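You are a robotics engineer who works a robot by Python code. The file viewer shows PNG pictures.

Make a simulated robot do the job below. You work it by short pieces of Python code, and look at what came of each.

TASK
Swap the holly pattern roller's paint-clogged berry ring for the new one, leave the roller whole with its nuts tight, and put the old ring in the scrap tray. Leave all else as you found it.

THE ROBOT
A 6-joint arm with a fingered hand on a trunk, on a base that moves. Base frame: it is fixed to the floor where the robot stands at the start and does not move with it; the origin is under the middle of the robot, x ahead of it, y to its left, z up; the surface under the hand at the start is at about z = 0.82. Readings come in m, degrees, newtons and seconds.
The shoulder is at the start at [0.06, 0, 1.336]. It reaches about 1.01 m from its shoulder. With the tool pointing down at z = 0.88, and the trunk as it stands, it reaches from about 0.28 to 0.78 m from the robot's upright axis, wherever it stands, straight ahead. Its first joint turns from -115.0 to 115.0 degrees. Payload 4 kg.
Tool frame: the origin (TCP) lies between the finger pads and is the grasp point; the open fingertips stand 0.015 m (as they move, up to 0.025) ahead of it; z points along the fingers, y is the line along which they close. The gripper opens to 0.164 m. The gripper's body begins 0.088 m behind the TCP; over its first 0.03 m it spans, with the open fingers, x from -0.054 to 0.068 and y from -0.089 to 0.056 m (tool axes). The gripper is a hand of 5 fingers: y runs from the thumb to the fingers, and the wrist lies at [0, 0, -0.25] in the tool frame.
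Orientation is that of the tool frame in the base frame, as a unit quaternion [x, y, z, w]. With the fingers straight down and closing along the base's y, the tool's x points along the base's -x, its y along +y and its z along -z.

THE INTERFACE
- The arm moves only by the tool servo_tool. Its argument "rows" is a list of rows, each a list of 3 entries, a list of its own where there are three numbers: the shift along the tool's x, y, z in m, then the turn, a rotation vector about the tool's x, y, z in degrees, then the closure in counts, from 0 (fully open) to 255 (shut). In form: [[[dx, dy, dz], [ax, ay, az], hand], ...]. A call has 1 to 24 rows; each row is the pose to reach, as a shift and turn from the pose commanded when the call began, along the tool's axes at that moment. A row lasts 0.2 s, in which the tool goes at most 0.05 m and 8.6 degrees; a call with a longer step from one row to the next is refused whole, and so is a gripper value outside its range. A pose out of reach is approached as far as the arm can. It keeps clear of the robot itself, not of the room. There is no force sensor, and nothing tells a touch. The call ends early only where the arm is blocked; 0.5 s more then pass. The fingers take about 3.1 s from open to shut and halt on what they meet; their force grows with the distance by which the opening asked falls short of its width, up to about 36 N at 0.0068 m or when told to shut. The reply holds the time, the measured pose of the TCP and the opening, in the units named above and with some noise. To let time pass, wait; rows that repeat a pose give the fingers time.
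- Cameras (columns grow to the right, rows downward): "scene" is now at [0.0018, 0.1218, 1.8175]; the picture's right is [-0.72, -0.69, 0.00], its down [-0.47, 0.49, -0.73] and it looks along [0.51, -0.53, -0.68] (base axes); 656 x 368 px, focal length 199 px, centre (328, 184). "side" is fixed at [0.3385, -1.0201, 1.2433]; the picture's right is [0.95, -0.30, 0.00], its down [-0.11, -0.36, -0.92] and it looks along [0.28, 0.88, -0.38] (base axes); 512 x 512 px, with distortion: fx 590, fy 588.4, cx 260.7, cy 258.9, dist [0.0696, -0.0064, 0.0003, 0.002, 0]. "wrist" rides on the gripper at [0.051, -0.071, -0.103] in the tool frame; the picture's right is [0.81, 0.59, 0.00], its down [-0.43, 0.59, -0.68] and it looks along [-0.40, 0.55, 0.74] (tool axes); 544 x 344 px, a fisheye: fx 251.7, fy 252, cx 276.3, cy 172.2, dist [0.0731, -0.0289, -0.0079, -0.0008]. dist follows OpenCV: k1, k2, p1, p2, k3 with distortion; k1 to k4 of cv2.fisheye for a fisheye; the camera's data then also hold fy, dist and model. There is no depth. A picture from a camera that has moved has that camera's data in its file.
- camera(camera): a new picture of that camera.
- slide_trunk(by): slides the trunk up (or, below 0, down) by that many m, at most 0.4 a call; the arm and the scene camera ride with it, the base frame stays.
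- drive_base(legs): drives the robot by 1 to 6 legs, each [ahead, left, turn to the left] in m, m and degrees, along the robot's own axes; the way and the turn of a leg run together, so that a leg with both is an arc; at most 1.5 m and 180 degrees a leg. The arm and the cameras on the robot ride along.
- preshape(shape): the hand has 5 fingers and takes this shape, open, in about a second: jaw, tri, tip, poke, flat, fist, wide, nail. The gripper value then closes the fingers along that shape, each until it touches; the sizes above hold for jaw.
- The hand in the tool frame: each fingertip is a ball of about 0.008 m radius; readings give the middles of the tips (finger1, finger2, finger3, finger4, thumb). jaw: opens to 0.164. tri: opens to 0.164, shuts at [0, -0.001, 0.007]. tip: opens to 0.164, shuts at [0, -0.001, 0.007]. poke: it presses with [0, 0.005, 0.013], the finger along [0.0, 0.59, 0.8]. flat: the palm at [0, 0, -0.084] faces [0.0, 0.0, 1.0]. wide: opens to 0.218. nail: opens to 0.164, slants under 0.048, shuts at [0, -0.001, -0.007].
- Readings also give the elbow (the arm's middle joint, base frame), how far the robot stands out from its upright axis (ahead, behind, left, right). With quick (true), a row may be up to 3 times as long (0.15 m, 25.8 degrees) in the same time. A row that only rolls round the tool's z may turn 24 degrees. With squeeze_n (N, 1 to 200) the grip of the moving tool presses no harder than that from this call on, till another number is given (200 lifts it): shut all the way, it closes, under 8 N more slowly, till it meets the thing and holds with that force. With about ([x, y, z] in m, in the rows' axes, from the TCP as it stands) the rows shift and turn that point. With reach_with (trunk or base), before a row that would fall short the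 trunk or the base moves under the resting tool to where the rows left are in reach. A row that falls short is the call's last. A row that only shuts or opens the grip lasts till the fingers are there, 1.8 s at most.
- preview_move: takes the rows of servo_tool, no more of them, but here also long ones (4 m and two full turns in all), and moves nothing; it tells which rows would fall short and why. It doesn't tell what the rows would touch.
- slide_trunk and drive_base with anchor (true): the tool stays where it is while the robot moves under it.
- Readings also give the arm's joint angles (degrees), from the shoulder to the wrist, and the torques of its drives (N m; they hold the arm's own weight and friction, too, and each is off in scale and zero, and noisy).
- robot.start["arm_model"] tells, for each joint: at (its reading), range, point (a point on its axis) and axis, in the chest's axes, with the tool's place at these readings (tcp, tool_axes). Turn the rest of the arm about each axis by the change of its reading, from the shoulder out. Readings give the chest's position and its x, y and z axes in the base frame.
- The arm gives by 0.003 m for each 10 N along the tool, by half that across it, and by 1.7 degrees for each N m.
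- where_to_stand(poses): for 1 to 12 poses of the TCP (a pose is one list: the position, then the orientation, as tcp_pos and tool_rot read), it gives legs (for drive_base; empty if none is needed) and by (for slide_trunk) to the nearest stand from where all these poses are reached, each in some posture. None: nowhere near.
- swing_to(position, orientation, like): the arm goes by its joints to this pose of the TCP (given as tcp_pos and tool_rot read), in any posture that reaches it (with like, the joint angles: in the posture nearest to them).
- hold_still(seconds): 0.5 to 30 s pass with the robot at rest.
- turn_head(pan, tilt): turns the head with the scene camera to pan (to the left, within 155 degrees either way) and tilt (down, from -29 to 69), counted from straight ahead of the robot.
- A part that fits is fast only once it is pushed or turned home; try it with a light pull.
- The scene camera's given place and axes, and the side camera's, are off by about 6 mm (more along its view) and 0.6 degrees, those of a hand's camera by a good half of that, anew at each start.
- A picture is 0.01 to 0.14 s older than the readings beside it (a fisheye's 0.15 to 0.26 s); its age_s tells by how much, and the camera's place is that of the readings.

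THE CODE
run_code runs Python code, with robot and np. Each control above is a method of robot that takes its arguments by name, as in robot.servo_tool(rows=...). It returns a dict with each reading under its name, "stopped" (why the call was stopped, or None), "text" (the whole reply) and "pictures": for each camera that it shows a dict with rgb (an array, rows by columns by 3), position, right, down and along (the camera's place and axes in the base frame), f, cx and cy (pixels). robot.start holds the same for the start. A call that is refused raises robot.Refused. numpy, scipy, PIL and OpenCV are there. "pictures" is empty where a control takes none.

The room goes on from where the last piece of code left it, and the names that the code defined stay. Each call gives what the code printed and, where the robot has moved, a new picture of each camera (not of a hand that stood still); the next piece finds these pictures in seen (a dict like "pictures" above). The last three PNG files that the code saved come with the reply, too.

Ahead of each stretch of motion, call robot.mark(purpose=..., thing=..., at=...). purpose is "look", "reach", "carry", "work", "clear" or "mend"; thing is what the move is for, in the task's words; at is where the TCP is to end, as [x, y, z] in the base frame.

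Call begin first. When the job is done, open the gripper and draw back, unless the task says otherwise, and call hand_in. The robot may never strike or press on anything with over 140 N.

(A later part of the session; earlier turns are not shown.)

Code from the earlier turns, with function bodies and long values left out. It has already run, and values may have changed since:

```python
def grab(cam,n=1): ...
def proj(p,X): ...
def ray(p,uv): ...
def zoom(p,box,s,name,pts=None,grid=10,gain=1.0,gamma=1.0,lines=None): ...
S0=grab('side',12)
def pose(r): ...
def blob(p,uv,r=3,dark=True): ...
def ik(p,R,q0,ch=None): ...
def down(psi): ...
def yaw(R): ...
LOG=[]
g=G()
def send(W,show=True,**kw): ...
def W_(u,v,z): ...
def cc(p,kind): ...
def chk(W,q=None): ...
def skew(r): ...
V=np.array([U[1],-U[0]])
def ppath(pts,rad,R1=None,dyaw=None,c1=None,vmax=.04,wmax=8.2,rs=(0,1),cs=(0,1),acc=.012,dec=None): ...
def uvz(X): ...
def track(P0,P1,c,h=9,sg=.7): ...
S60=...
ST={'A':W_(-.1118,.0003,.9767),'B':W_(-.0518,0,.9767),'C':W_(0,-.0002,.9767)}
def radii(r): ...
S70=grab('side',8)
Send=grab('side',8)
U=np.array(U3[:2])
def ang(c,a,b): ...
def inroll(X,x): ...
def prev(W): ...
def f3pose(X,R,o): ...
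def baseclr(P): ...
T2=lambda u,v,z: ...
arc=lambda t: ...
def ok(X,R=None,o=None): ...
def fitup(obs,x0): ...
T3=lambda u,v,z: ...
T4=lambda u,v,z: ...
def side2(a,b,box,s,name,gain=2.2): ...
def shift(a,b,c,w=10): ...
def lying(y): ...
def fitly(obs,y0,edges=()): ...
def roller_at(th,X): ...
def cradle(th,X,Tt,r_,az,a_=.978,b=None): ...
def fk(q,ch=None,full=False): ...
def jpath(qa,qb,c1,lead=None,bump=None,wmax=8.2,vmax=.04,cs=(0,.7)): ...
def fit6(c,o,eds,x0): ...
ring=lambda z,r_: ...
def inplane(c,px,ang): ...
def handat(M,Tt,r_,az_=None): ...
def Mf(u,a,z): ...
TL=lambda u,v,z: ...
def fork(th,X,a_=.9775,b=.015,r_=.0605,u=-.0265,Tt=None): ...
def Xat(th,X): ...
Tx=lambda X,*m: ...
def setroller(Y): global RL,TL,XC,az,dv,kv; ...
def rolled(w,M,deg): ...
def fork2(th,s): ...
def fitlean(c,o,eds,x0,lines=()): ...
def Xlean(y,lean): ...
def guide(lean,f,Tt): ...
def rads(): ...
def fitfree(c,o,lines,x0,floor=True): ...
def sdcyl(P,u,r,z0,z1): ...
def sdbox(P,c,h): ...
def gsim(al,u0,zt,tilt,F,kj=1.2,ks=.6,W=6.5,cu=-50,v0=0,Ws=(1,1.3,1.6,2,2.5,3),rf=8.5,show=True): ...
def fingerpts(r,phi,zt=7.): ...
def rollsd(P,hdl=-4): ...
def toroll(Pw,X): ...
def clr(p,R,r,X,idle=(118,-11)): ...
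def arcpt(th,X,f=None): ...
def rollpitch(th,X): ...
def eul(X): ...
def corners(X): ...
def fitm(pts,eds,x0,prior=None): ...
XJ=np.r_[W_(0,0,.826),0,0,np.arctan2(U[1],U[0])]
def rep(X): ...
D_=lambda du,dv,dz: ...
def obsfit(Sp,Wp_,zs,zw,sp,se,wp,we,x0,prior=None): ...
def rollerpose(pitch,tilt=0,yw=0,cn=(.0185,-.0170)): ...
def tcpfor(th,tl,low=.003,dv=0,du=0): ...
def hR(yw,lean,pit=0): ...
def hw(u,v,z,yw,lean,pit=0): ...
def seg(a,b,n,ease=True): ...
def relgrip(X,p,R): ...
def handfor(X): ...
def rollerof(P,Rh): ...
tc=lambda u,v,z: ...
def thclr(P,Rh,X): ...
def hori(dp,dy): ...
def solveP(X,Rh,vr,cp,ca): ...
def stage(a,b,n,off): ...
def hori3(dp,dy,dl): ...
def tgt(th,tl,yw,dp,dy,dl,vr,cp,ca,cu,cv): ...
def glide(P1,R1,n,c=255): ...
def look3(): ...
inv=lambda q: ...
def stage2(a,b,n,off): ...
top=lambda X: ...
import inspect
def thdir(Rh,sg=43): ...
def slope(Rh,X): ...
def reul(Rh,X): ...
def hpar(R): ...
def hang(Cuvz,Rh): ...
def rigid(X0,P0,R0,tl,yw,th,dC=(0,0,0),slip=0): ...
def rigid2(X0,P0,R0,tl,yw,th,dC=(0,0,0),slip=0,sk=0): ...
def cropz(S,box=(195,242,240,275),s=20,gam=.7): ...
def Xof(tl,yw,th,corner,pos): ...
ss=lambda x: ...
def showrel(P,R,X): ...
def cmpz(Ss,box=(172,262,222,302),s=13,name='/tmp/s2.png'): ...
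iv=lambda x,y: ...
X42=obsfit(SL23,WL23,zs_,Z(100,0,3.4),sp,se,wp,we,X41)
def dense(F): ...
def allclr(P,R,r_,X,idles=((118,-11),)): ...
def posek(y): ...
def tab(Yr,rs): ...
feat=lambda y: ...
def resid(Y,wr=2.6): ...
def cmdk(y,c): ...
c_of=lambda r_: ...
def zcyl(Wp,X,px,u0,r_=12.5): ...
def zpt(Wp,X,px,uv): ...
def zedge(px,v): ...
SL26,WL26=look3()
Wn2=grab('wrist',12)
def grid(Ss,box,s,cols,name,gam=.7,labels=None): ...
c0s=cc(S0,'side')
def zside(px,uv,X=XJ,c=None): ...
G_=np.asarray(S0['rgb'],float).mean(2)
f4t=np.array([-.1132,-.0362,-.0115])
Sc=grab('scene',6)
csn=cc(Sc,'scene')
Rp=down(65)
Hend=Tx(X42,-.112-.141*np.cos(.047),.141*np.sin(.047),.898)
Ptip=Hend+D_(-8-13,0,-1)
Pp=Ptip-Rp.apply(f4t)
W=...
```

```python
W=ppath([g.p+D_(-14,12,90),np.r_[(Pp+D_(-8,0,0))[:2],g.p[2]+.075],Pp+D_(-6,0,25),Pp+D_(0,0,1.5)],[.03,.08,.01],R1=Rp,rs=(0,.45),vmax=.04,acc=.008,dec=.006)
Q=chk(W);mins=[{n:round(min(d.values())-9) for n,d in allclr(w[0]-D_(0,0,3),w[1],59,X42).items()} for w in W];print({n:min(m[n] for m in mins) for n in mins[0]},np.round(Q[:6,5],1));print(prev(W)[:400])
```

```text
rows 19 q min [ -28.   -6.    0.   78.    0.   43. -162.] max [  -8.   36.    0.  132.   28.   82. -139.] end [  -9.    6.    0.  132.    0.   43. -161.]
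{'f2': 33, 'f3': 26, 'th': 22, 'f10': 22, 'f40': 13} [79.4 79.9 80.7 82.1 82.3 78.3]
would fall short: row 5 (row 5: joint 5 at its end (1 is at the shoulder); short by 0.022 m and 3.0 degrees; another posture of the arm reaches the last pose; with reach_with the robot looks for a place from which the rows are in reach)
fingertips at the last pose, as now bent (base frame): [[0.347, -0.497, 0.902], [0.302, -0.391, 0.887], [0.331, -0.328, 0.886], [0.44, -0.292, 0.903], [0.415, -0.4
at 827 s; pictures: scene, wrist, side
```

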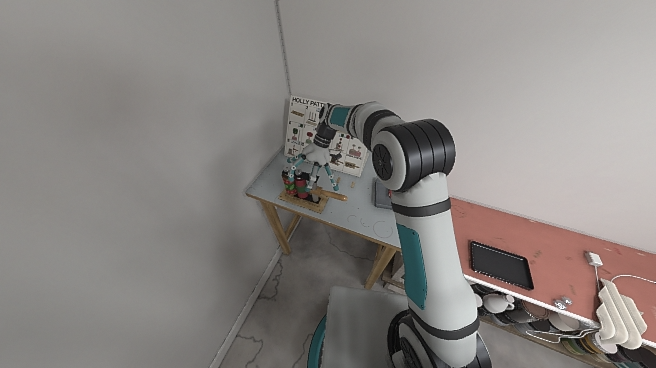

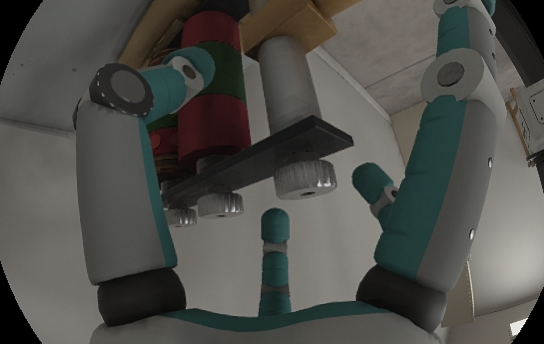

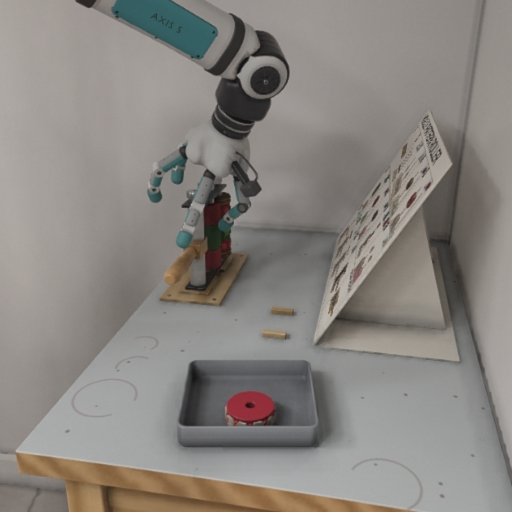

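```python
W=ppath([g.p+D_(-14,8,85),np.r_[(Pp+D_(-8,0,0))[:2],g.p[2]+.072],Pp+D_(-6,0,25),Pp+D_(0,0,1.5)],[.03,.08,.01],R1=Rp,rs=(0,.27),vmax=.04,acc=.008,dec=.006)
Q=chk(W);mins=[{n:round(min(d.values())-9) for n,d in allclr(w[0]-D_(0,0,3),w[1],59,X42).items()} for w in W];print({n:min(m[n] for m in mins) for n in mins[0]},np.round(Q[:7,5],1))
t_=prev(W);print(t_[:200])
if not t_.startswith('would fall') and min(min(m.values()) for m in mins)>=11:
    robot.mark(purpose="mend",thing="holly pattern roller",at=[float(x) for x in W[-1][0]])
    r=send(W,squeeze_n=12)
    S27=grab('side',4);W27=grab('wrist',4)
    zoom(S27,(100,160,260,330),6,'/tmp/s.png',grid=10,gamma=.8);zoom(W27,(0,110,220,290),5,'/tmp/w.png',grid=20,gamma=.7)
    p,R=pose(r);print(uvz(p),uvz(p+R.apply(r['fingertips'][3])))
```

```text
rows 19 q min [ -32.   -6.    0.   80.    0.   43. -162.] max [  -8.   36.    0.  132.   28.   79. -138.] end [  -9.    6.    0.  132.    0.   43. -161.]
{'f2': 33, 'f3': 26, 'th': 22, 'f10': 23, 'f40': 13} [79.2 79.  78.9 79.  77.  72.  69.5]
every row is in reach
fingertips at the last pose, as now bent (base frame): [[0.347, -0.497, 0.902], [0.302, -0.391, 0.887], [0.331, -0.328, 0.886], [0.44, -0.292, 0.903], [0.415, -0.405, 0.885]]
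t 830.6 stop None tcp [ 0.3594 -0.3794  0.8928] err mm [-2.4 -0.1 -2.9] rot err [-0.2  0.   0.1] yaw 65.1 open 0.1029
  q [-9.6, 6.0, 0.0, 131.7, 0.0, 42.2, -160.7] tq [0.37, -10.94, 2.12, -9.31, 0.23, -0.08, -0.22] chest z 1.0701
  tips [[111.5, -37.5, -10.4], [33.5, 48.3, 5.8], [-34.8, 48.3, 7.9], [-113.2, -35.7, -12.2], [0.0, -60.2, 7.2]]
[-391.6  -21.6  892.8] [-275.9    4.9  904.7]
at 831 s; pictures: scene, wrist, side, s.png, w.png
```

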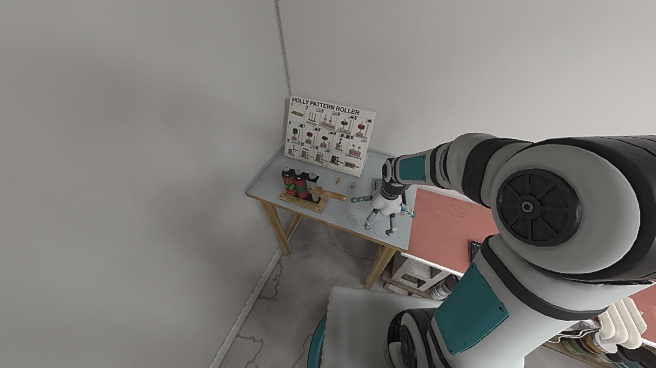

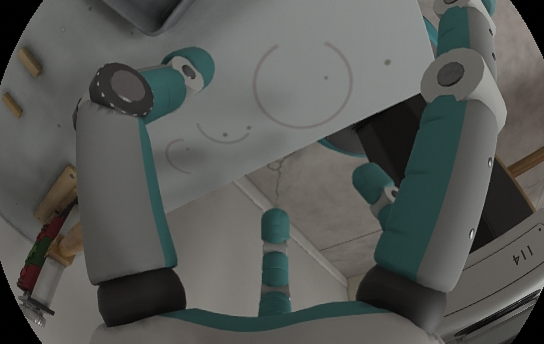

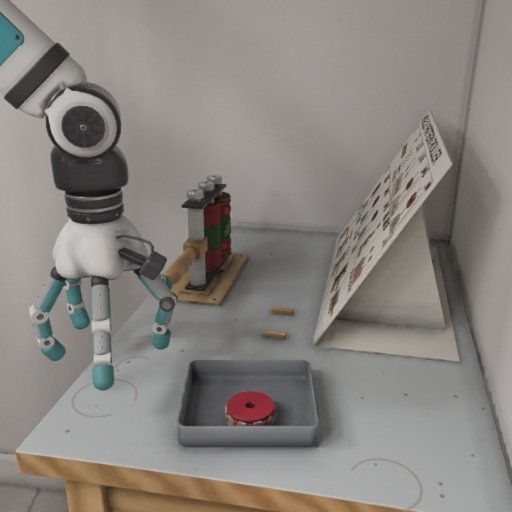

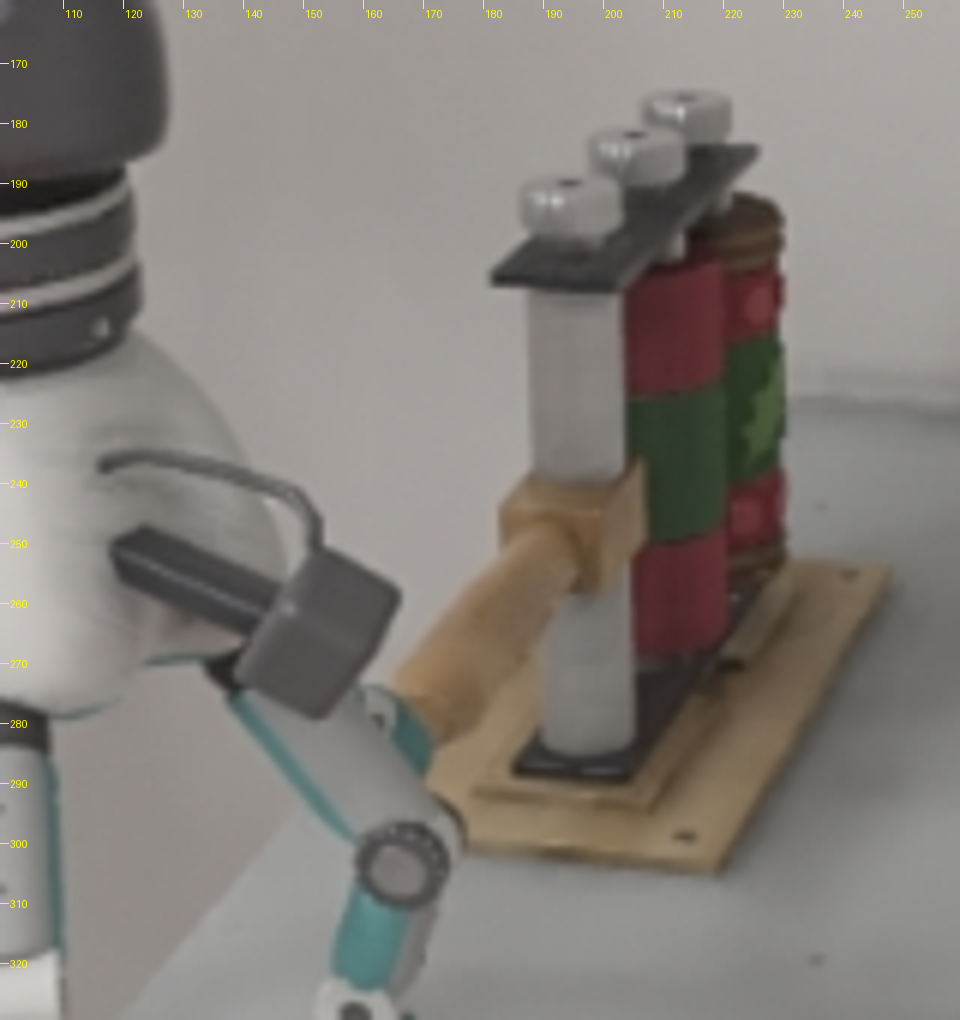

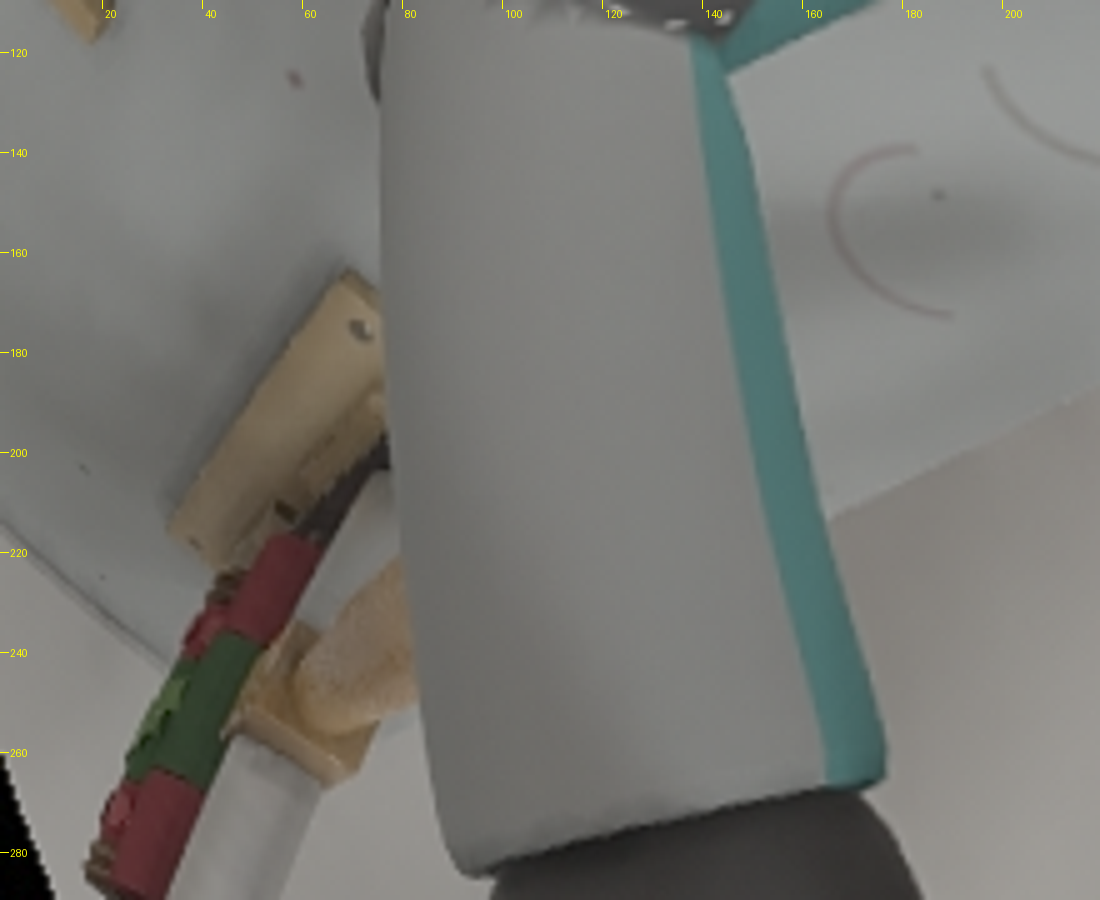

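```python
tipw=p+R.apply(f4t);Sc=grab('scene',6);csn=cc(Sc,'scene');cS=cc(S27,'side')
print('tip',uvz(tipw),'scene',proj(csn,tipw),'side',proj(cS,tipw));print('end',uvz(Hend),proj(csn,Hend),proj(cS,Hend))
zoom(Sc,(325,180,380,215),20,'/tmp/s.png',grid=10,gamma=.8)
grid([SL26,S27],(150,258,190,298),15,2,'/tmp/s2.png')
```

```text
tip [-275.8    5.4  904. ] scene [[352.5555 200.6024]] side [[163.0033 285.2817]]
end [-253.6    7.7  906.7] [[347.3939 197.9987]] [[170.1296 276.9829]]
at 831 s; pictures: s.png, s2.png
```

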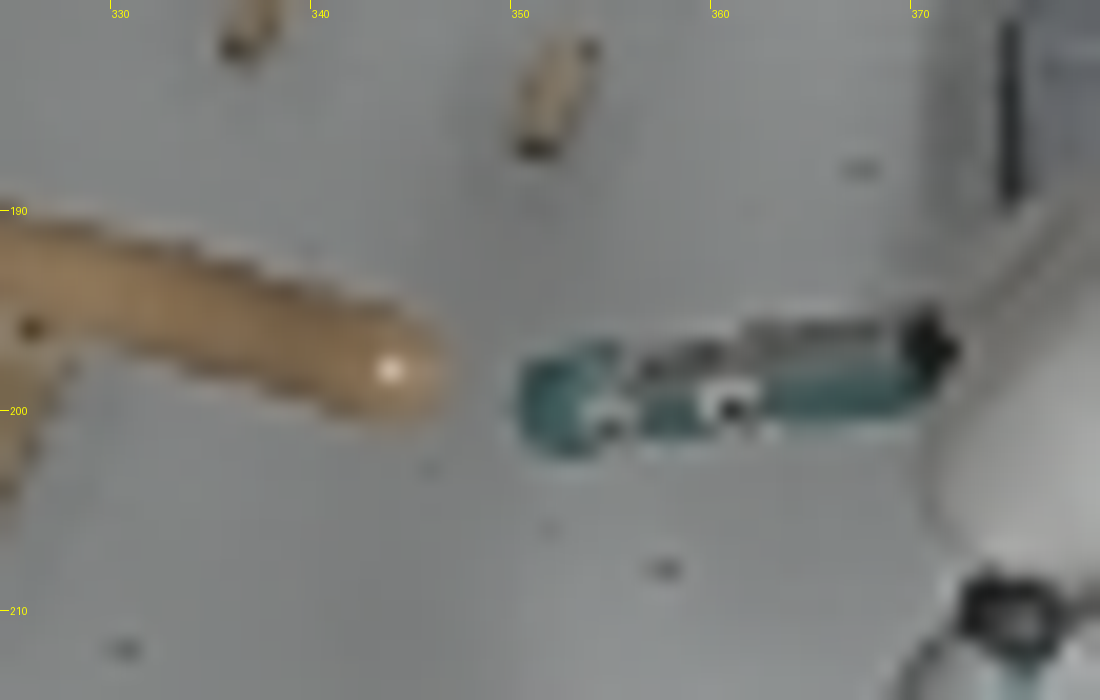

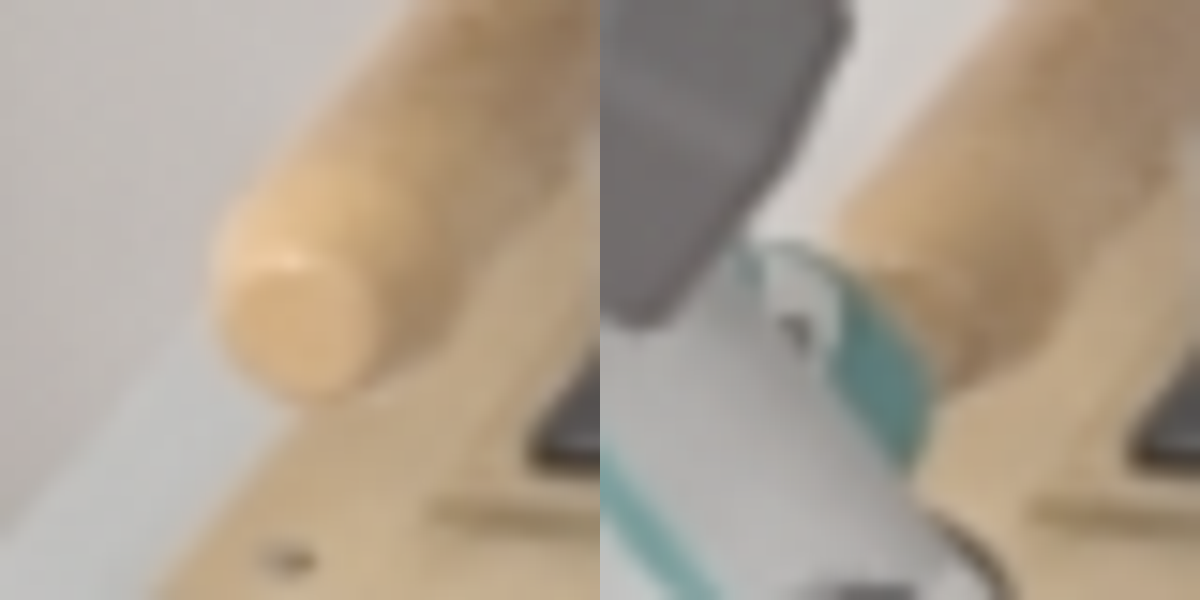

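```python
P0=g.p.copy();W=[(P0+D_(du,dv,dz),g.R,95) for du,dv,dz in [(3,.5,-.5),(8,1.2,-1.2),(12,1.6,-1.8),(14,1.6,-2),(15.5,1.6,-2),(16.7,1.6,-2),(16.7,1.6,-2)]]
robot.mark(purpose="mend",thing="holly pattern roller",at=[float(x) for x in W[-1][0]])
r=send(W)
S28=grab('side',4);p,R=pose(r);print(uvz(p+R.apply(r['fingertips'][3])))
grid([S27,S28,S60],(160,165,240,305),6,3,'/tmp/s.png')
Sc=grab('scene',6);zoom(Sc,(325,180,380,215),14,'/tmp/s2.png',grid=10,gamma=.8)
```

```text
t 832.2 stop None tcp [ 0.3679 -0.3677  0.8914] err mm [-3.6 -2.2 -2.3] rot err [0.  0.  0.1] yaw 65.1 open 0.1029
  q [-11.6, 7.3, 0.0, 130.4, 0.0, 42.2, -158.7] tq [-0.28, -11.62, 1.65, -9.24, 0.41, -0.06, -0.4] chest z 1.0701
  tips [[111.5, -37.5, -10.4], [33.5, 48.3, 5.8], [-34.8, 48.3, 7.9], [-112.5, -36.0, -9.6], [0.0, -60.2, 7.2]]
[-262.2    6.9  901. ]
at 832 s; pictures: scene, wrist, side, s.png, s2.png
```

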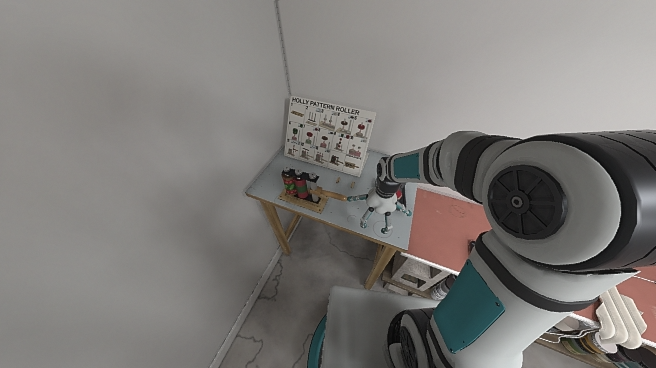

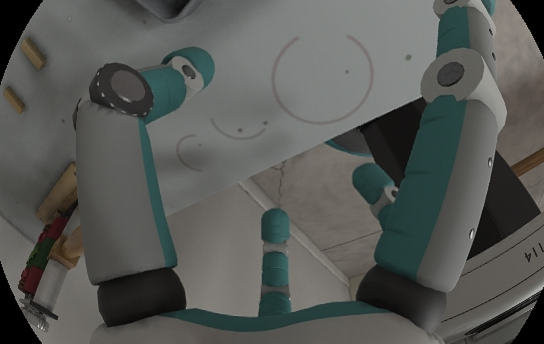

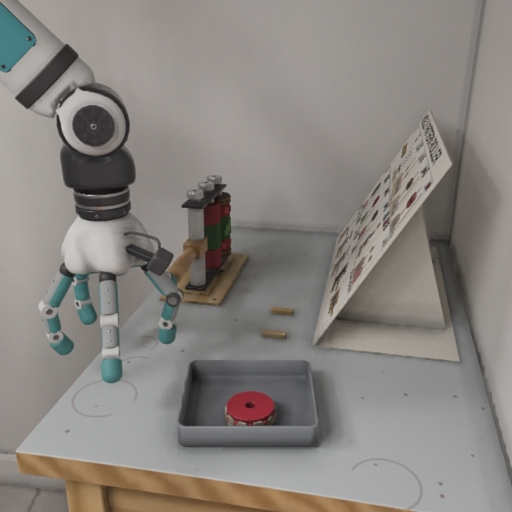

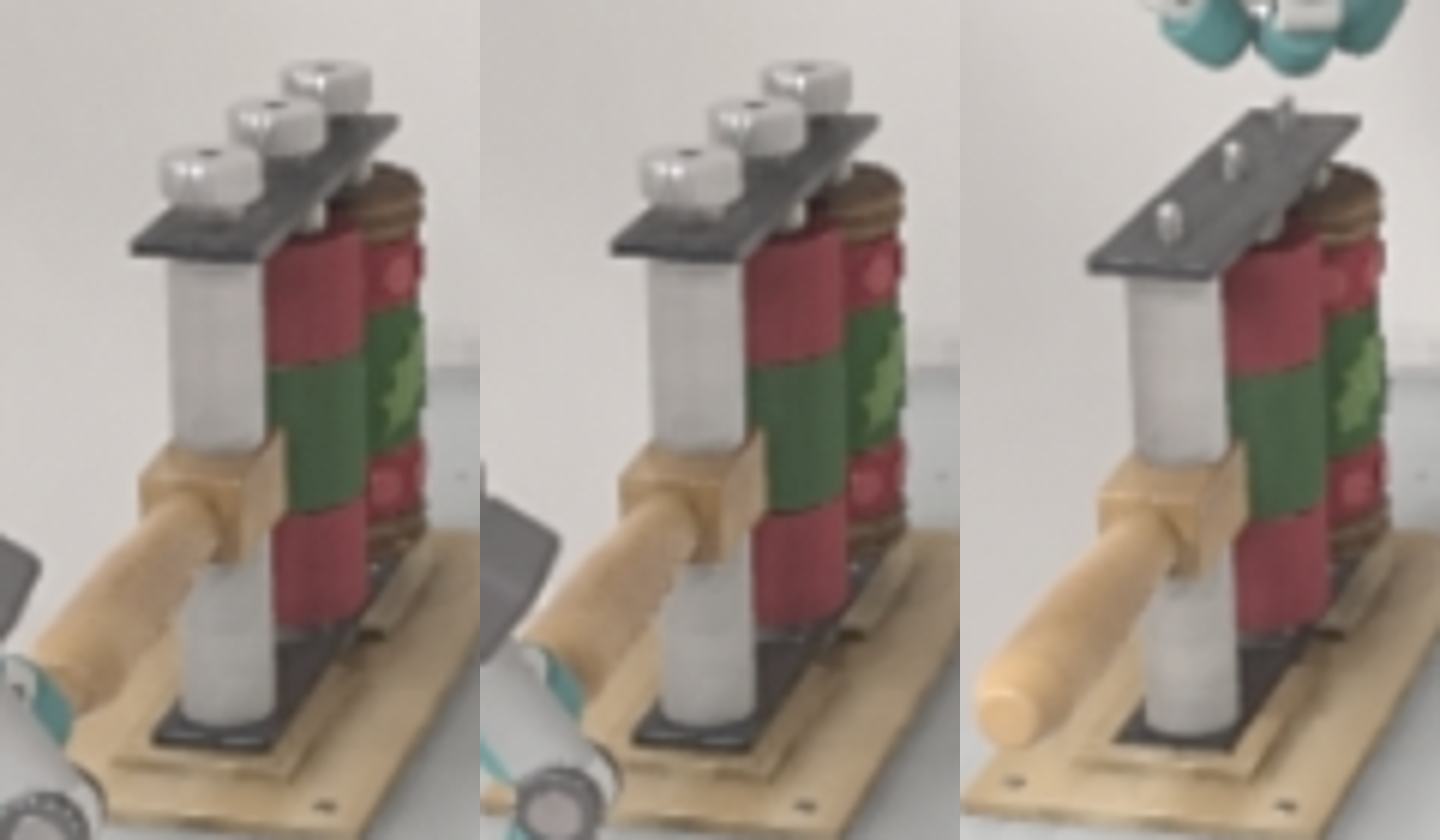

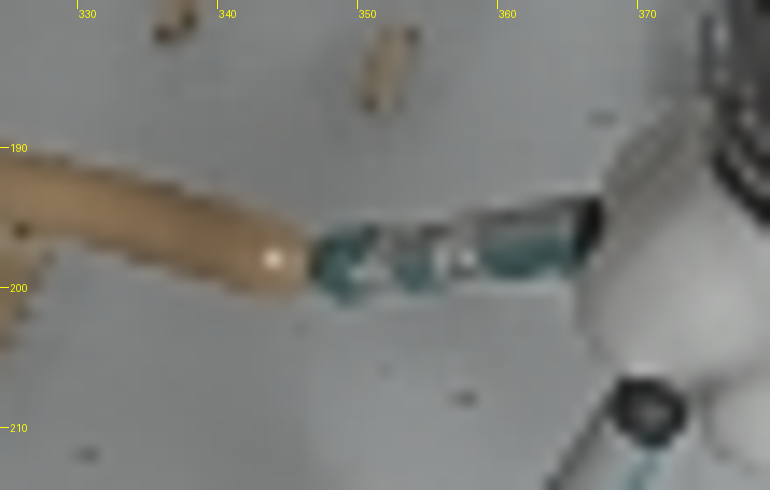

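```python
P0=g.p.copy();W=[(P0+D_(du,0,dz),g.R,95) for du,dz in [(1.2,.5),(2.6,1),(4,1.2),(4,1.2)]]
r=send(W)
S29=grab('side',4);p,R=pose(r);print(uvz(p+R.apply(r['fingertips'][3])))
grid([S28,S29,S60],(160,165,240,305),6,3,'/tmp/s.png')
```

```text
t 833.5 stop None tcp [ 0.3703 -0.3646  0.8918] err mm [-3.1 -2.6 -3.1] rot err [ 0.   0.  -0.1] yaw 64.9 open 0.1029
  q [-12.0, 7.4, 0.0, 130.1, 0.1, 42.3, -158.1] tq [-1.14, -11.32, 1.19, -10.29, 0.7, -0.44, -0.49] chest z 1.0701
  tips [[111.5, -37.5, -10.4], [33.5, 48.3, 5.8], [-34.8, 48.3, 7.9], [-111.1, -36.7, -10.0], [0.0, -60.2, 7.2]]
[-259.7    8.6  901.8]
at 834 s; pictures: scene, wrist, side, s.png
```

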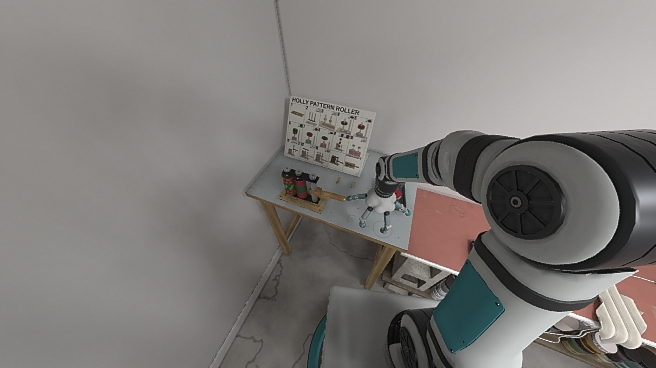

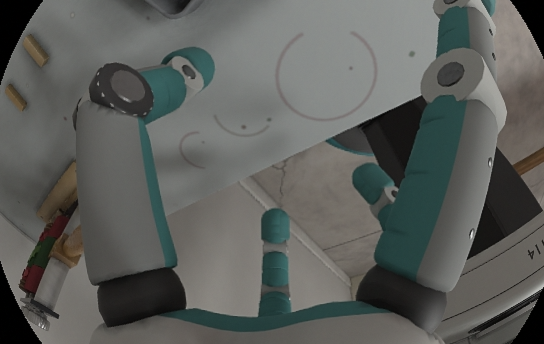

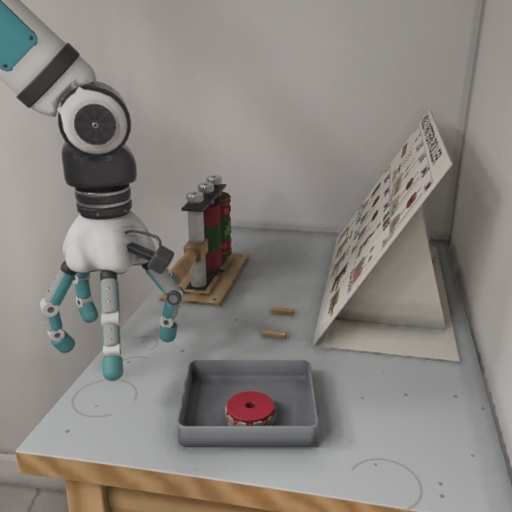

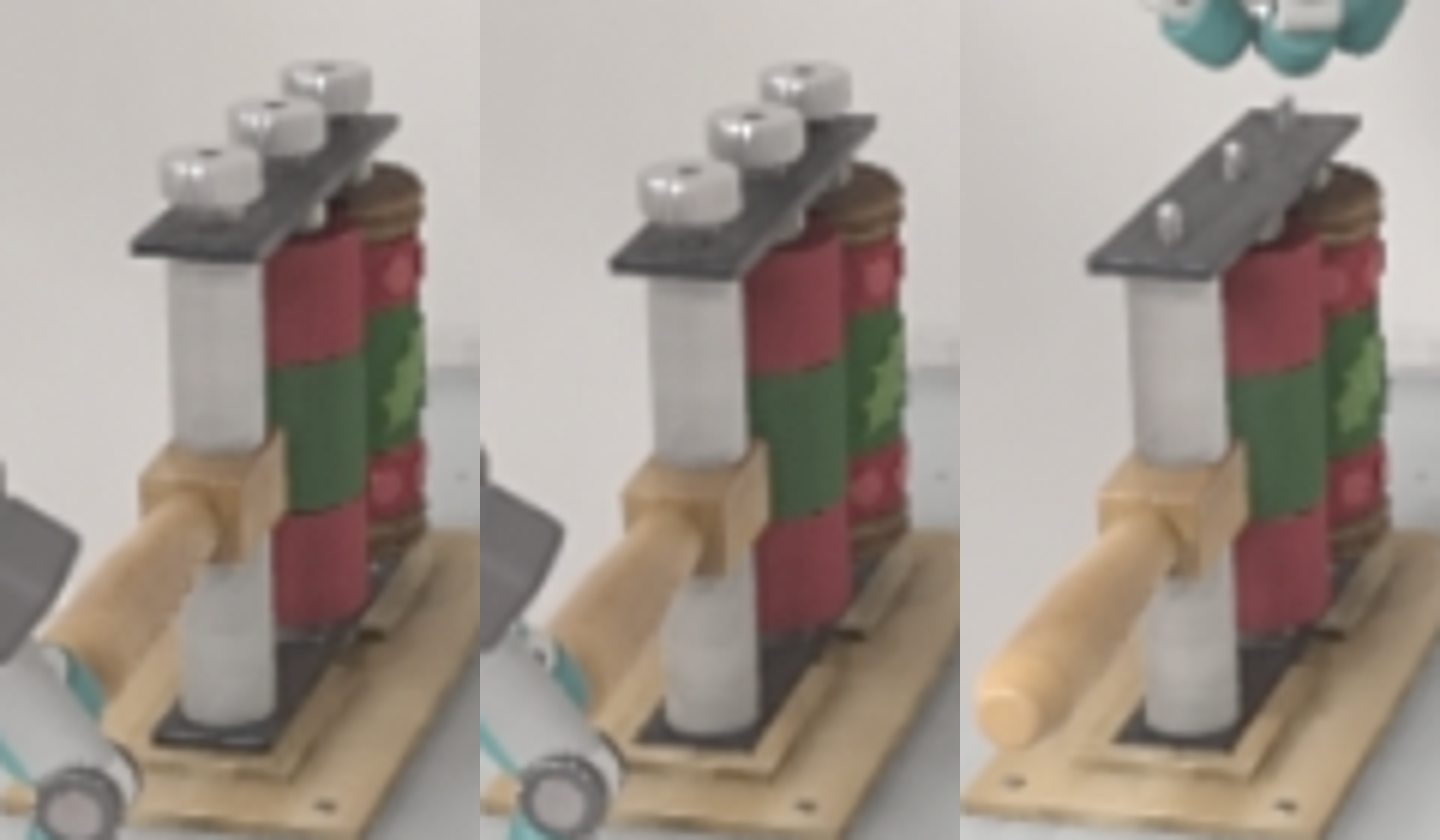

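```python
S29=grab('side',12)
grid([S0,S29],(178,168,232,216),13,2,'/tmp/s.png',labels=['start','now'])
for nm,q in (('A',(193.9,199)),('B',(205,188)),('C',(213.5,179.5)),('plate rear',(190,210)),('plate nose',(224,185)),('block',(200,243)),('inker',(212,226))):
    print(nm,np.round(track(S0,S29,q,h=5)[0]-q,2),np.round(track(S0,Send,q,h=5)[0]-q,2),np.round(track(S0,S70,q,h=5)[0]-q,2))
```

```text
A [ 0.48 -1.51] [-0.16  1.32] [-2.83 -0.26]
B [ 0.28 -1.02] [-0.42 -0.12] [-0.11  0.17]
C [ 0.05 -0.39] [ 2.44 -5.02] [-0.05  0.13]
plate rear [1.   0.09] [-0.28 -0.1 ] [0.16 0.48]
plate nose [ 0.13 -0.  ] [ 6.7 -1. ] [0.62 0.15]
block [ 0.32 -0.47] [-0.29 -0.03] [-0.27 -0.12]
inker [ 0.   -0.19] [-0.5   0.26] [-0.23 -0.06]
at 834 s; pictures: s.png
```

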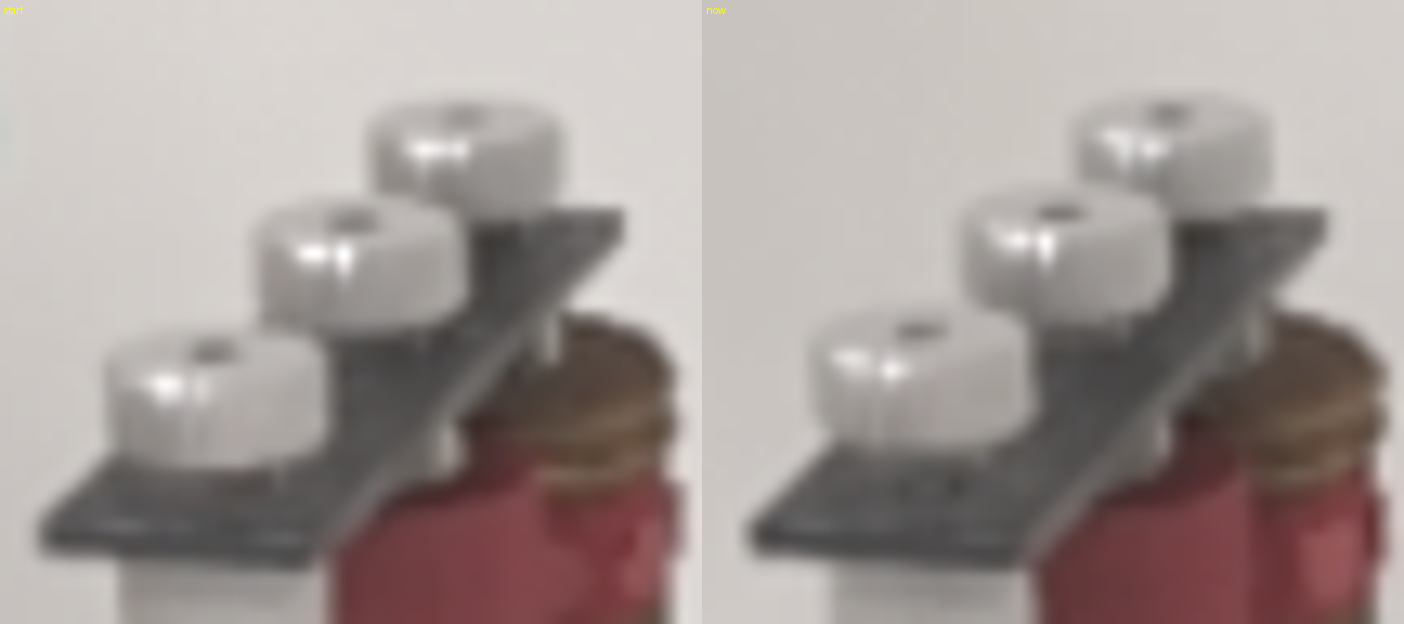

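```python
print(ST)
def row(L):
    p,R=pose(L);return '%.1f %s yaw %.0f q7 %.0f T7 %.2f T2 %.1f op %.1f r %s sk %s'%(L['time_s'],uvz(p).tolist(),yaw(R),L['joint angles'][6],L['joint torques'][6],L['joint torques'][1],L['opening']*1000,np.round(radii(L)).astype(int).tolist(),np.round(skew(L)).astype(int).tolist())
for L in LOG:
    if L['time_s']<75: print(row(L))
```

```text
{'A': array([ 0.5163, -0.1467,  0.9767]), 'B': array([ 0.5455, -0.0943,  0.9767]), 'C': array([ 0.5709, -0.0491,  0.9767])}
8.5 [-109.8, 1.9, 1049.5] yaw 88 q7 164 T7 -0.40 T2 -17.7 op 163.9 r [90, 90, 91, 90, 90] sk [0, 0, 0, 0, 0]
12.6 [-111.9, 0.2, 1013.3] yaw 88 q7 163 T7 -0.38 T2 -19.0 op 35.7 r [26, 25, 24, 25, 26] sk [-1, -1, 0, -2, -2]
15.9 [-112.3, 1.5, 986.5] yaw 88 q7 163 T7 -0.39 T2 -20.6 op 20.5 r [16, 18, 18, 18, 15] sk [0, -2, 1, -4, 2]
17.9 [-110.4, 0.2, 986.5] yaw -102 q7 -6 T7 -0.42 T2 -21.0 op 20.5 r [16, 17, 19, 18, 16] sk [5, -1, 1, -2, -1]
19.8 [-112.8, 0.5, 988.0] yaw 56 q7 -164 T7 -0.27 T2 -20.3 op 20.8 r [14, 17, 19, 18, 16] sk [0, -1, -1, -2, -1]
21.6 [-111.5, 1.5, 988.3] yaw 56 q7 -164 T7 -0.36 T2 -19.2 op 34.5 r [26, 25, 25, 25, 26] sk [-1, 0, 1, 0, 1]
25.1 [-112.7, 1.0, 987.6] yaw 88 q7 164 T7 -0.38 T2 -19.5 op 34.5 r [26, 25, 25, 25, 26] sk [-1, 0, 1, 0, 1]
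29.0 [-112.5, 1.1, 988.1] yaw 56 q7 -164 T7 -0.30 T2 -20.3 op 21.2 r [15, 17, 19, 18, 17] sk [5, -1, 5, -1, -1]
33.5 [-111.2, 1.0, 988.5] yaw 88 q7 165 T7 -0.36 T2 -18.6 op 34.8 r [25, 25, 26, 25, 25] sk [-1, -1, -2, -1, -1]
38.3 [-112.2, 0.9, 990.2] yaw 56 q7 -164 T7 -0.38 T2 -21.3 op 19.8 r [16, 18, 19, 18, 18] sk [-11, -9, -4, -5, 3]
43.1 [-111.3, 1.1, 991.2] yaw 88 q7 164 T7 -0.32 T2 -18.6 op 33.3 r [25, 25, 26, 26, 25] sk [-1, 0, -1, -2, 0]
43.8 [-111.5, 1.6, 990.8] yaw 88 q7 164 T7 -0.44 T2 -19.1 op 18.2 r [18, 20, 20, 21, 19] sk [0, -3, -1, -3, 1]
47.5 [-109.6, 1.2, 990.3] yaw 56 q7 -165 T7 -0.34 T2 -22.8 op 18.8 r [17, 22, 22, 17, 13] sk [-45, -72, -74, -104, 3]
50.1 [-110.6, 2.0, 988.3] yaw 56 q7 -164 T7 -0.33 T2 -19.1 op 36.6 r [20, 20, 20, 30, 23] sk [-2, 1, 1, 7, 1]
50.8 [-112.3, 0.4, 989.8] yaw 56 q7 -164 T7 -0.32 T2 -19.6 op 34.7 r [26, 27, 28, 27, 26] sk [1, -3, -2, 0, 0]
55.1 [-112.6, 2.4, 987.4] yaw 88 q7 164 T7 -0.33 T2 -19.4 op 36.1 r [26, 27, 26, 26, 26] sk [-2, -1, 0, 0, 1]
56.6 [-112.5, 1.9, 987.1] yaw 88 q7 164 T7 -0.34 T2 -19.5 op 21.2 r [17, 18, 20, 19, 16] sk [-1, 0, -1, 2, -2]
60.2 [-111.7, -0.1, 989.6] yaw 56 q7 -164 T7 -0.29 T2 -20.3 op 20.8 r [16, 18, 20, 19, 16] sk [2, 0, -1, 2, -2]
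61.8 [-111.8, 1.3, 1018.3] yaw 56 q7 -164 T7 -0.27 T2 -18.5 op 20.8 r [16, 18, 20, 19, 16] sk [2, 0, -1, 2, -2]
66.1 [-332.9, -3.1, 836.7] yaw -44 q7 -90 T7 -0.34 T2 -22.2 op 21.3 r [16, 20, 20, 19, 16] sk [2, -1, -1, 0, -2]
67.6 [-332.8, -3.1, 836.9] yaw -44 q7 -90 T7 -0.41 T2 -21.5 op 35.3 r [26, 25, 26, 26, 27] sk [-2, 1, -1, 1, -1]
73.5 [-83.5, 0.1, 1045.5] yaw 126 q7 130 T7 -0.37 T2 -18.2 op 35.0 r [26, 25, 26, 26, 27] sk [0, 1, -1, 1, -1]
74.8 [-49.5, 0.6, 1012.3] yaw 106 q7 153 T7 -0.35 T2 -19.5 op 34.8 r [24, 25, 26, 26, 27] sk [0, 1, -1, -1, -1]
at 834 s; pictures: none, as the robot has not moved
```

```python
for L in LOG:
    if 395<L['time_s']<532: print(row(L))
```

```text
2 -19.7 op 22.0 r [18, 18, 18, 19, 17] sk [3, 1, 3, -3, 2]
399.9 [-51.6, 1.4, 986.5] yaw 95 q7 164 T7 -0.35 T2 -19.0 op 21.1 r [18, 18, 18, 18, 19] sk [3, 1, 3, 1, 2]
404.4 [-51.5, 1.3, 986.2] yaw 63 q7 -164 T7 -0.38 T2 -19.8 op 34.6 r [24, 25, 24, 25, 25] sk [-3, 0, -1, 1, -2]
408.7 [-51.4, -0.7, 985.1] yaw 95 q7 164 T7 -0.37 T2 -20.5 op 21.9 r [18, 19, 18, 18, 17] sk [2, 0, 4, 1, 1]
413.1 [-51.5, -0.3, 987.0] yaw 63 q7 -164 T7 -0.29 T2 -19.7 op 35.0 r [26, 26, 26, 26, 25] sk [-1, 2, -1, 0, -1]
417.7 [-51.9, 0.1, 985.7] yaw 95 q7 165 T7 -0.33 T2 -20.3 op 21.8 r [16, 19, 19, 20, 18] sk [-2, -3, 0, 0, 0]
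422.1 [-52.4, 0.3, 986.1] yaw 63 q7 -164 T7 -0.35 T2 -20.1 op 34.6 r [26, 26, 27, 25, 25] sk [0, 1, -3, 1, 0]
426.9 [-51.3, -1.3, 985.8] yaw 95 q7 164 T7 -0.22 T2 -22.4 op 21.0 r [16, 17, 18, 16, 17] sk [0, 1, 0, 3, -1]
430.4 [-50.8, 0.3, 986.8] yaw -35 q7 -66 T7 -0.40 T2 -19.9 op 34.7 r [25, 25, 25, 24, 25] sk [1, 0, 3, 2, 0]
431.5 [-50.6, 0.1, 986.6] yaw -35 q7 -66 T7 -0.37 T2 -19.5 op 22.0 r [19, 18, 16, 18, 18] sk [1, 3, 1, 0, -1]
432.6 [-51.0, 0.5, 986.3] yaw -47 q7 -54 T7 -0.38 T2 -20.1 op 22.9 r [19, 18, 16, 17, 18] sk [-2, 3, 1, -1, -1]
433.5 [-51.3, 0.7, 986.2] yaw -71 q7 -29 T7 -0.32 T2 -20.6 op 22.9 r [19, 18, 16, 18, 18] sk [-2, 3, 1, 2, -1]
434.3 [-51.5, 0.7, 986.2] yaw -95 q7 -6 T7 -0.33 T2 -20.0 op 22.7 r [19, 18, 16, 18, 18] sk [-2, 3, 1, 2, -1]
435.0 [-51.2, 1.5, 986.8] yaw -119 q7 18 T7 -0.40 T2 -20.2 op 22.7 r [19, 18, 16, 18, 18] sk [-2, 3, 1, 2, -1]
435.8 [-51.5, 1.4, 986.7] yaw -143 q7 41 T7 -0.29 T2 -19.6 op 22.7 r [19, 18, 16, 18, 18] sk [-2, 3, 1, 2, -1]
436.7 [-51.5, 1.2, 986.6] yaw -167 q7 66 T7 -0.33 T2 -20.9 op 22.7 r [19, 18, 16, 18, 18] sk [-2, 3, 1, 2, -1]
437.5 [-51.4, 1.1, 986.6] yaw 169 q7 90 T7 -0.25 T2 -19.9 op 22.5 r [19, 18, 16, 18, 18] sk [-2, 3, 1, 2, -1]
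438.4 [-50.6, 0.2, 986.7] yaw 145 q7 114 T7 -0.30 T2 -20.1 op 22.5 r [18, 17, 17, 17, 18] sk [0, -6, -4, -2, -1]
439.8 [-51.6, 0.2, 986.0] yaw 121 q7 137 T7 -0.18 T2 -22.2 op 23.3 r [18, 17, 17, 17, 18] sk [-3, -6, -4, 0, 2]
440.4 [-51.4, 0.4, 986.1] yaw 114 q7 145 T7 -0.12 T2 -21.4 op 23.3 r [18, 17, 17, 17, 18] sk [-3, -6, -4, 0, 2]
441.2 [-50.2, 0.6, 985.6] yaw 105 q7 154 T7 -0.14 T2 -21.4 op 22.8 r [18, 19, 17, 15, 16] sk [8, -2, 42, 1, 0]
444.0 [-50.2, -0.5, 984.9] yaw 175 q7 84 T7 -0.31 T2 -19.3 op 34.7 r [24, 25, 25, 25, 25] sk [-2, -3, 2, -2, 2]
445.4 [-51.3, -0.7, 986.0] yaw 175 q7 84 T7 -0.33 T2 -20.1 op 21.8 r [18, 18, 18, 17, 17] sk [-2, 1, -2, 2, 0]
446.1 [-51.4, -0.3, 985.8] yaw 169 q7 90 T7 -0.29 T2 -20.1 op 21.9 r [19, 19, 17, 16, 17] sk [-10, -5, -7, -3, 0]
447.3 [-51.2, -0.6, 985.9] yaw 164 q7 96 T7 0.03 T2 -23.6 op 21.7 r [19, 18, 18, 15, 18] sk [-10, -9, -12, -2, -1]
448.0 [-50.4, -0.6, 985.0] yaw 158 q7 101 T7 -0.04 T2 -23.6 op 21.8 r [18, 18, 17, 16, 15] sk [19, -5, 36, 1, 1]
450.4 [-51.5, -0.2, 986.8] yaw 157 q7 102 T7 -0.29 T2 -20.1 op 36.6 r [26, 27, 27, 26, 26] sk [2, -2, 1, 1, 0]
455.9 [-329.2, -4.5, 948.5] yaw -48 q7 -86 T7 -0.39 T2 -19.8 op 36.6 r [26, 27, 27, 26, 26] sk [2, -2, 1, 1, 0]
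457.8 [-329.8, -3.9, 835.5] yaw -36 q7 -98 T7 -0.35 T2 -21.3 op 36.6 r [26, 27, 27, 26, 26] sk [2, -2, 1, 1, 0]
459.3 [-329.6, -2.9, 835.0] yaw -36 q7 -98 T7 -0.41 T2 -20.0 op 22.4 r [18, 18, 19, 19, 18] sk [-1, -3, 2, -1, 0]
464.3 [-110.3, -0.8, 1007.5] yaw 56 q7 -164 T7 -0.43 T2 -18.8 op 22.0 r [17, 18, 18, 19, 18] sk [2, 2, 2, -1, 0]
465.4 [-112.3, -0.7, 996.0] yaw 56 q7 -164 T7 -0.35 T2 -19.9 op 22.0 r [17, 18, 18, 19, 18] sk [2, 2, 2, 1, 0]
466.6 [-112.9, -1.0, 989.8] yaw 56 q7 -164 T7 -0.41 T2 -19.5 op 21.8 r [18, 17, 18, 19, 18] sk [-1, -2, 2, -2, 0]
470.1 [-111.7, 1.4, 988.1] yaw 88 q7 164 T7 -0.35 T2 -18.5 op 22.1 r [17, 19, 18, 18, 18] sk [1, -1, 2, 1, 0]
474.6 [-112.2, 0.9, 988.3] yaw 56 q7 -164 T7 -0.27 T2 -19.1 op 32.7 r [25, 24, 25, 26, 25] sk [0, 1, 2, 1, 0]
478.7 [-112.6, 1.0, 986.0] yaw 88 q7 164 T7 -0.40 T2 -18.5 op 19.2 r [17, 18, 20, 19, 17] sk [2, 0, 2, 0, -1]
483.4 [-112.3, -0.5, 986.8] yaw 56 q7 -164 T7 -0.33 T2 -18.8 op 33.6 r [25, 25, 26, 26, 25] sk [1, -2, 0, -2, 0]
487.5 [-113.4, -0.4, 985.8] yaw 88 q7 164 T7 -0.34 T2 -18.9 op 21.3 r [16, 18, 20, 18, 17] sk [-2, 4, 1, 0, 1]
491.9 [-111.5, 1.0, 987.0] yaw 56 q7 -165 T7 -0.28 T2 -19.3 op 33.4 r [25, 25, 26, 25, 25] sk [0, -1, 1, 0, 0]
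496.3 [-111.1, 0.5, 985.5] yaw 88 q7 163 T7 -0.39 T2 -20.9 op 21.2 r [17, 17, 18, 16, 17] sk [0, 0, -1, 2, 1]
500.2 [-112.1, -0.2, 985.2] yaw -2 q7 -107 T7 -0.36 T2 -19.4 op 34.7 r [26, 25, 26, 26, 24] sk [0, -1, -1, 2, 1]
503.1 [-111.8, 0.9, 984.2] yaw -152 q7 44 T7 -0.34 T2 -21.2 op 21.8 r [17, 19, 18, 17, 16] sk [-2, 2, -2, 0, -3]
503.7 [-111.7, 1.2, 984.2] yaw -166 q7 58 T7 -0.33 T2 -21.5 op 21.7 r [17, 19, 18, 17, 16] sk [-2, 2, -2, 0, -3]
504.4 [-111.6, 1.1, 984.3] yaw -180 q7 72 T7 -0.23 T2 -20.8 op 21.0 r [18, 19, 19, 17, 16] sk [-8, 2, 1, 0, -3]
505.0 [-111.4, 1.1, 984.2] yaw 166 q7 86 T7 -0.16 T2 -20.5 op 21.2 r [18, 18, 19, 17, 16] sk [-8, -3, 1, -5, -3]
505.6 [-110.9, 0.6, 984.0] yaw 159 q7 93 T7 -0.21 T2 -21.7 op 21.7 r [18, 18, 17, 15, 15] sk [-8, -3, 8, -1, -1]
506.2 [-110.8, 0.7, 984.0] yaw 152 q7 100 T7 -0.08 T2 -21.1 op 21.2 r [18, 18, 17, 15, 15] sk [-8, -3, 8, -1, -1]
506.8 [-110.8, 0.8, 984.0] yaw 145 q7 107 T7 0.03 T2 -21.5 op 21.6 r [18, 19, 18, 16, 15] sk [-8, -2, 0, -1, -1]
507.4 [-111.0, 0.2, 983.9] yaw 140 q7 113 T7 0.01 T2 -21.6 op 21.6 r [18, 19, 18, 16, 15] sk [-8, -2, 0, -1, -1]
507.9 [-110.9, 0.2, 984.0] yaw 134 q7 119 T7 0.02 T2 -20.9 op 21.6 r [18, 19, 17, 16, 15] sk [-8, -7, 2, -1, -1]
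508.5 [-110.9, 0.2, 984.0] yaw 128 q7 125 T7 0.13 T2 -21.0 op 21.6 r [18, 19, 17, 16, 15] sk [-8, -7, 2, -1, -1]
509.0 [-110.9, 0.3, 984.0] yaw 122 q7 131 T7 0.11 T2 -21.5 op 21.6 r [19, 19, 19, 16, 15] sk [10, -7, -2, -1, -1]
509.6 [-110.7, 0.3, 983.9] yaw 116 q7 137 T7 0.23 T2 -21.6 op 21.5 r [19, 19, 19, 16, 15] sk [10, -7, -2, -1, -1]
511.0 [-113.9, -0.7, 987.7] yaw 115 q7 138 T7 -0.34 T2 -18.5 op 36.0 r [26, 26, 26, 26, 25] sk [1, -1, 0, -1, -1]
513.5 [-50.4, 0.3, 985.0] yaw 160 q7 99 T7 -0.25 T2 -19.9 op 35.8 r [26, 26, 26, 26, 25] sk [1, -1, 0, -1, -1]
515.0 [-50.4, -0.2, 984.5] yaw 160 q7 99 T7 -0.28 T2 -20.2 op 17.2 r [15, 16, 17, 15, 14] sk [-5, -2, 0, 3, 0]
515.7 [-50.1, 0.0, 984.6] yaw 153 q7 106 T7 -0.20 T2 -20.0 op 17.5 r [15, 17, 17, 14, 14] sk [-12, -7, -6, -5, 1]
516.4 [-50.1, 0.3, 984.6] yaw 146 q7 112 T7 -0.23 T2 -20.3 op 16.9 r [16, 17, 17, 13, 14] sk [-14, -11, -11, -5, 1]
518.0 [-50.5, 0.0, 985.1] yaw 146 q7 112 T7 -0.35 T2 -19.9 op 34.4 r [26, 25, 26, 25, 25] sk [0, -1, -4, 1, 0]
519.1 [-51.0, 0.8, 985.6] yaw -175 q7 74 T7 -0.31 T2 -19.5 op 34.7 r [26, 25, 26, 25, 25] sk [0, -1, 0, 1, 0]
520.2 [-51.0, 1.4, 985.6] yaw -175 q7 74 T7 -0.32 T2 -19.0 op 20.4 r [19, 19, 20, 18, 18] sk [-2, -1, 0, 2, 1]
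520.9 [-51.3, -0.9, 984.2] yaw 179 q7 80 T7 -0.33 T2 -20.8 op 19.8 r [18, 19, 18, 17, 17] sk [0, -4, -3, -3, 1]
521.6 [-51.5, -0.8, 984.0] yaw 173 q7 86 T7 -0.10 T2 -20.7 op 19.5 r [17, 18, 18, 17, 17] sk [-6, -9, -7, -3, 1]
522.2 [-51.4, -0.7, 983.8] yaw 173 q7 86 T7 -0.14 T2 -21.9 op 19.3 r [17, 18, 18, 17, 15] sk [-7, -6, -2, -3, -1]
522.9 [-50.8, 1.2, 985.3] yaw 167 q7 92 T7 -0.04 T2 -20.0 op 19.6 r [14, 16, 20, 17, 15] sk [-9, -5, -3, 44, -4]
524.6 [-51.5, -0.3, 985.4] yaw 167 q7 92 T7 -0.39 T2 -19.9 op 36.0 r [26, 25, 25, 25, 26] sk [0, 2, 0, 0, 1]
525.6 [-51.2, -0.5, 983.2] yaw -176 q7 75 T7 -0.31 T2 -19.8 op 35.8 r [26, 25, 25, 25, 26] sk [0, 2, 0, 0, 1]
526.6 [-50.7, 0.8, 985.3] yaw -176 q7 75 T7 -0.42 T2 -20.4 op 19.7 r [16, 19, 17, 17, 16] sk [2, 1, 3, -3, 0]
527.9 [-50.1, -0.3, 984.0] yaw 174 q7 84 T7 -0.12 T2 -19.2 op 18.8 r [14, 17, 16, 15, 15] sk [-7, -8, -7, -7, -5]
528.8 [-50.2, -0.3, 984.0] yaw 170 q7 89 T7 -0.08 T2 -20.6 op 18.8 r [14, 16, 15, 15, 15] sk [-7, -15, -10, -7, -1]
529.9 [-49.0, 0.1, 983.9] yaw 165 q7 94 T7 0.07 T2 -20.1 op 18.7 r [11, 16, 18, 17, 15] sk [1, -2, -3, 48, -1]
531.0 [-50.3, 0.2, 985.4] yaw 159 q7 100 T7 -0.43 T2 -20.0 op 0.0 r [13, 3, 15, 13, 9] sk [8, 44, 2, -4, 2]
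at 834 s; pictures: none, as the robot has not moved
```

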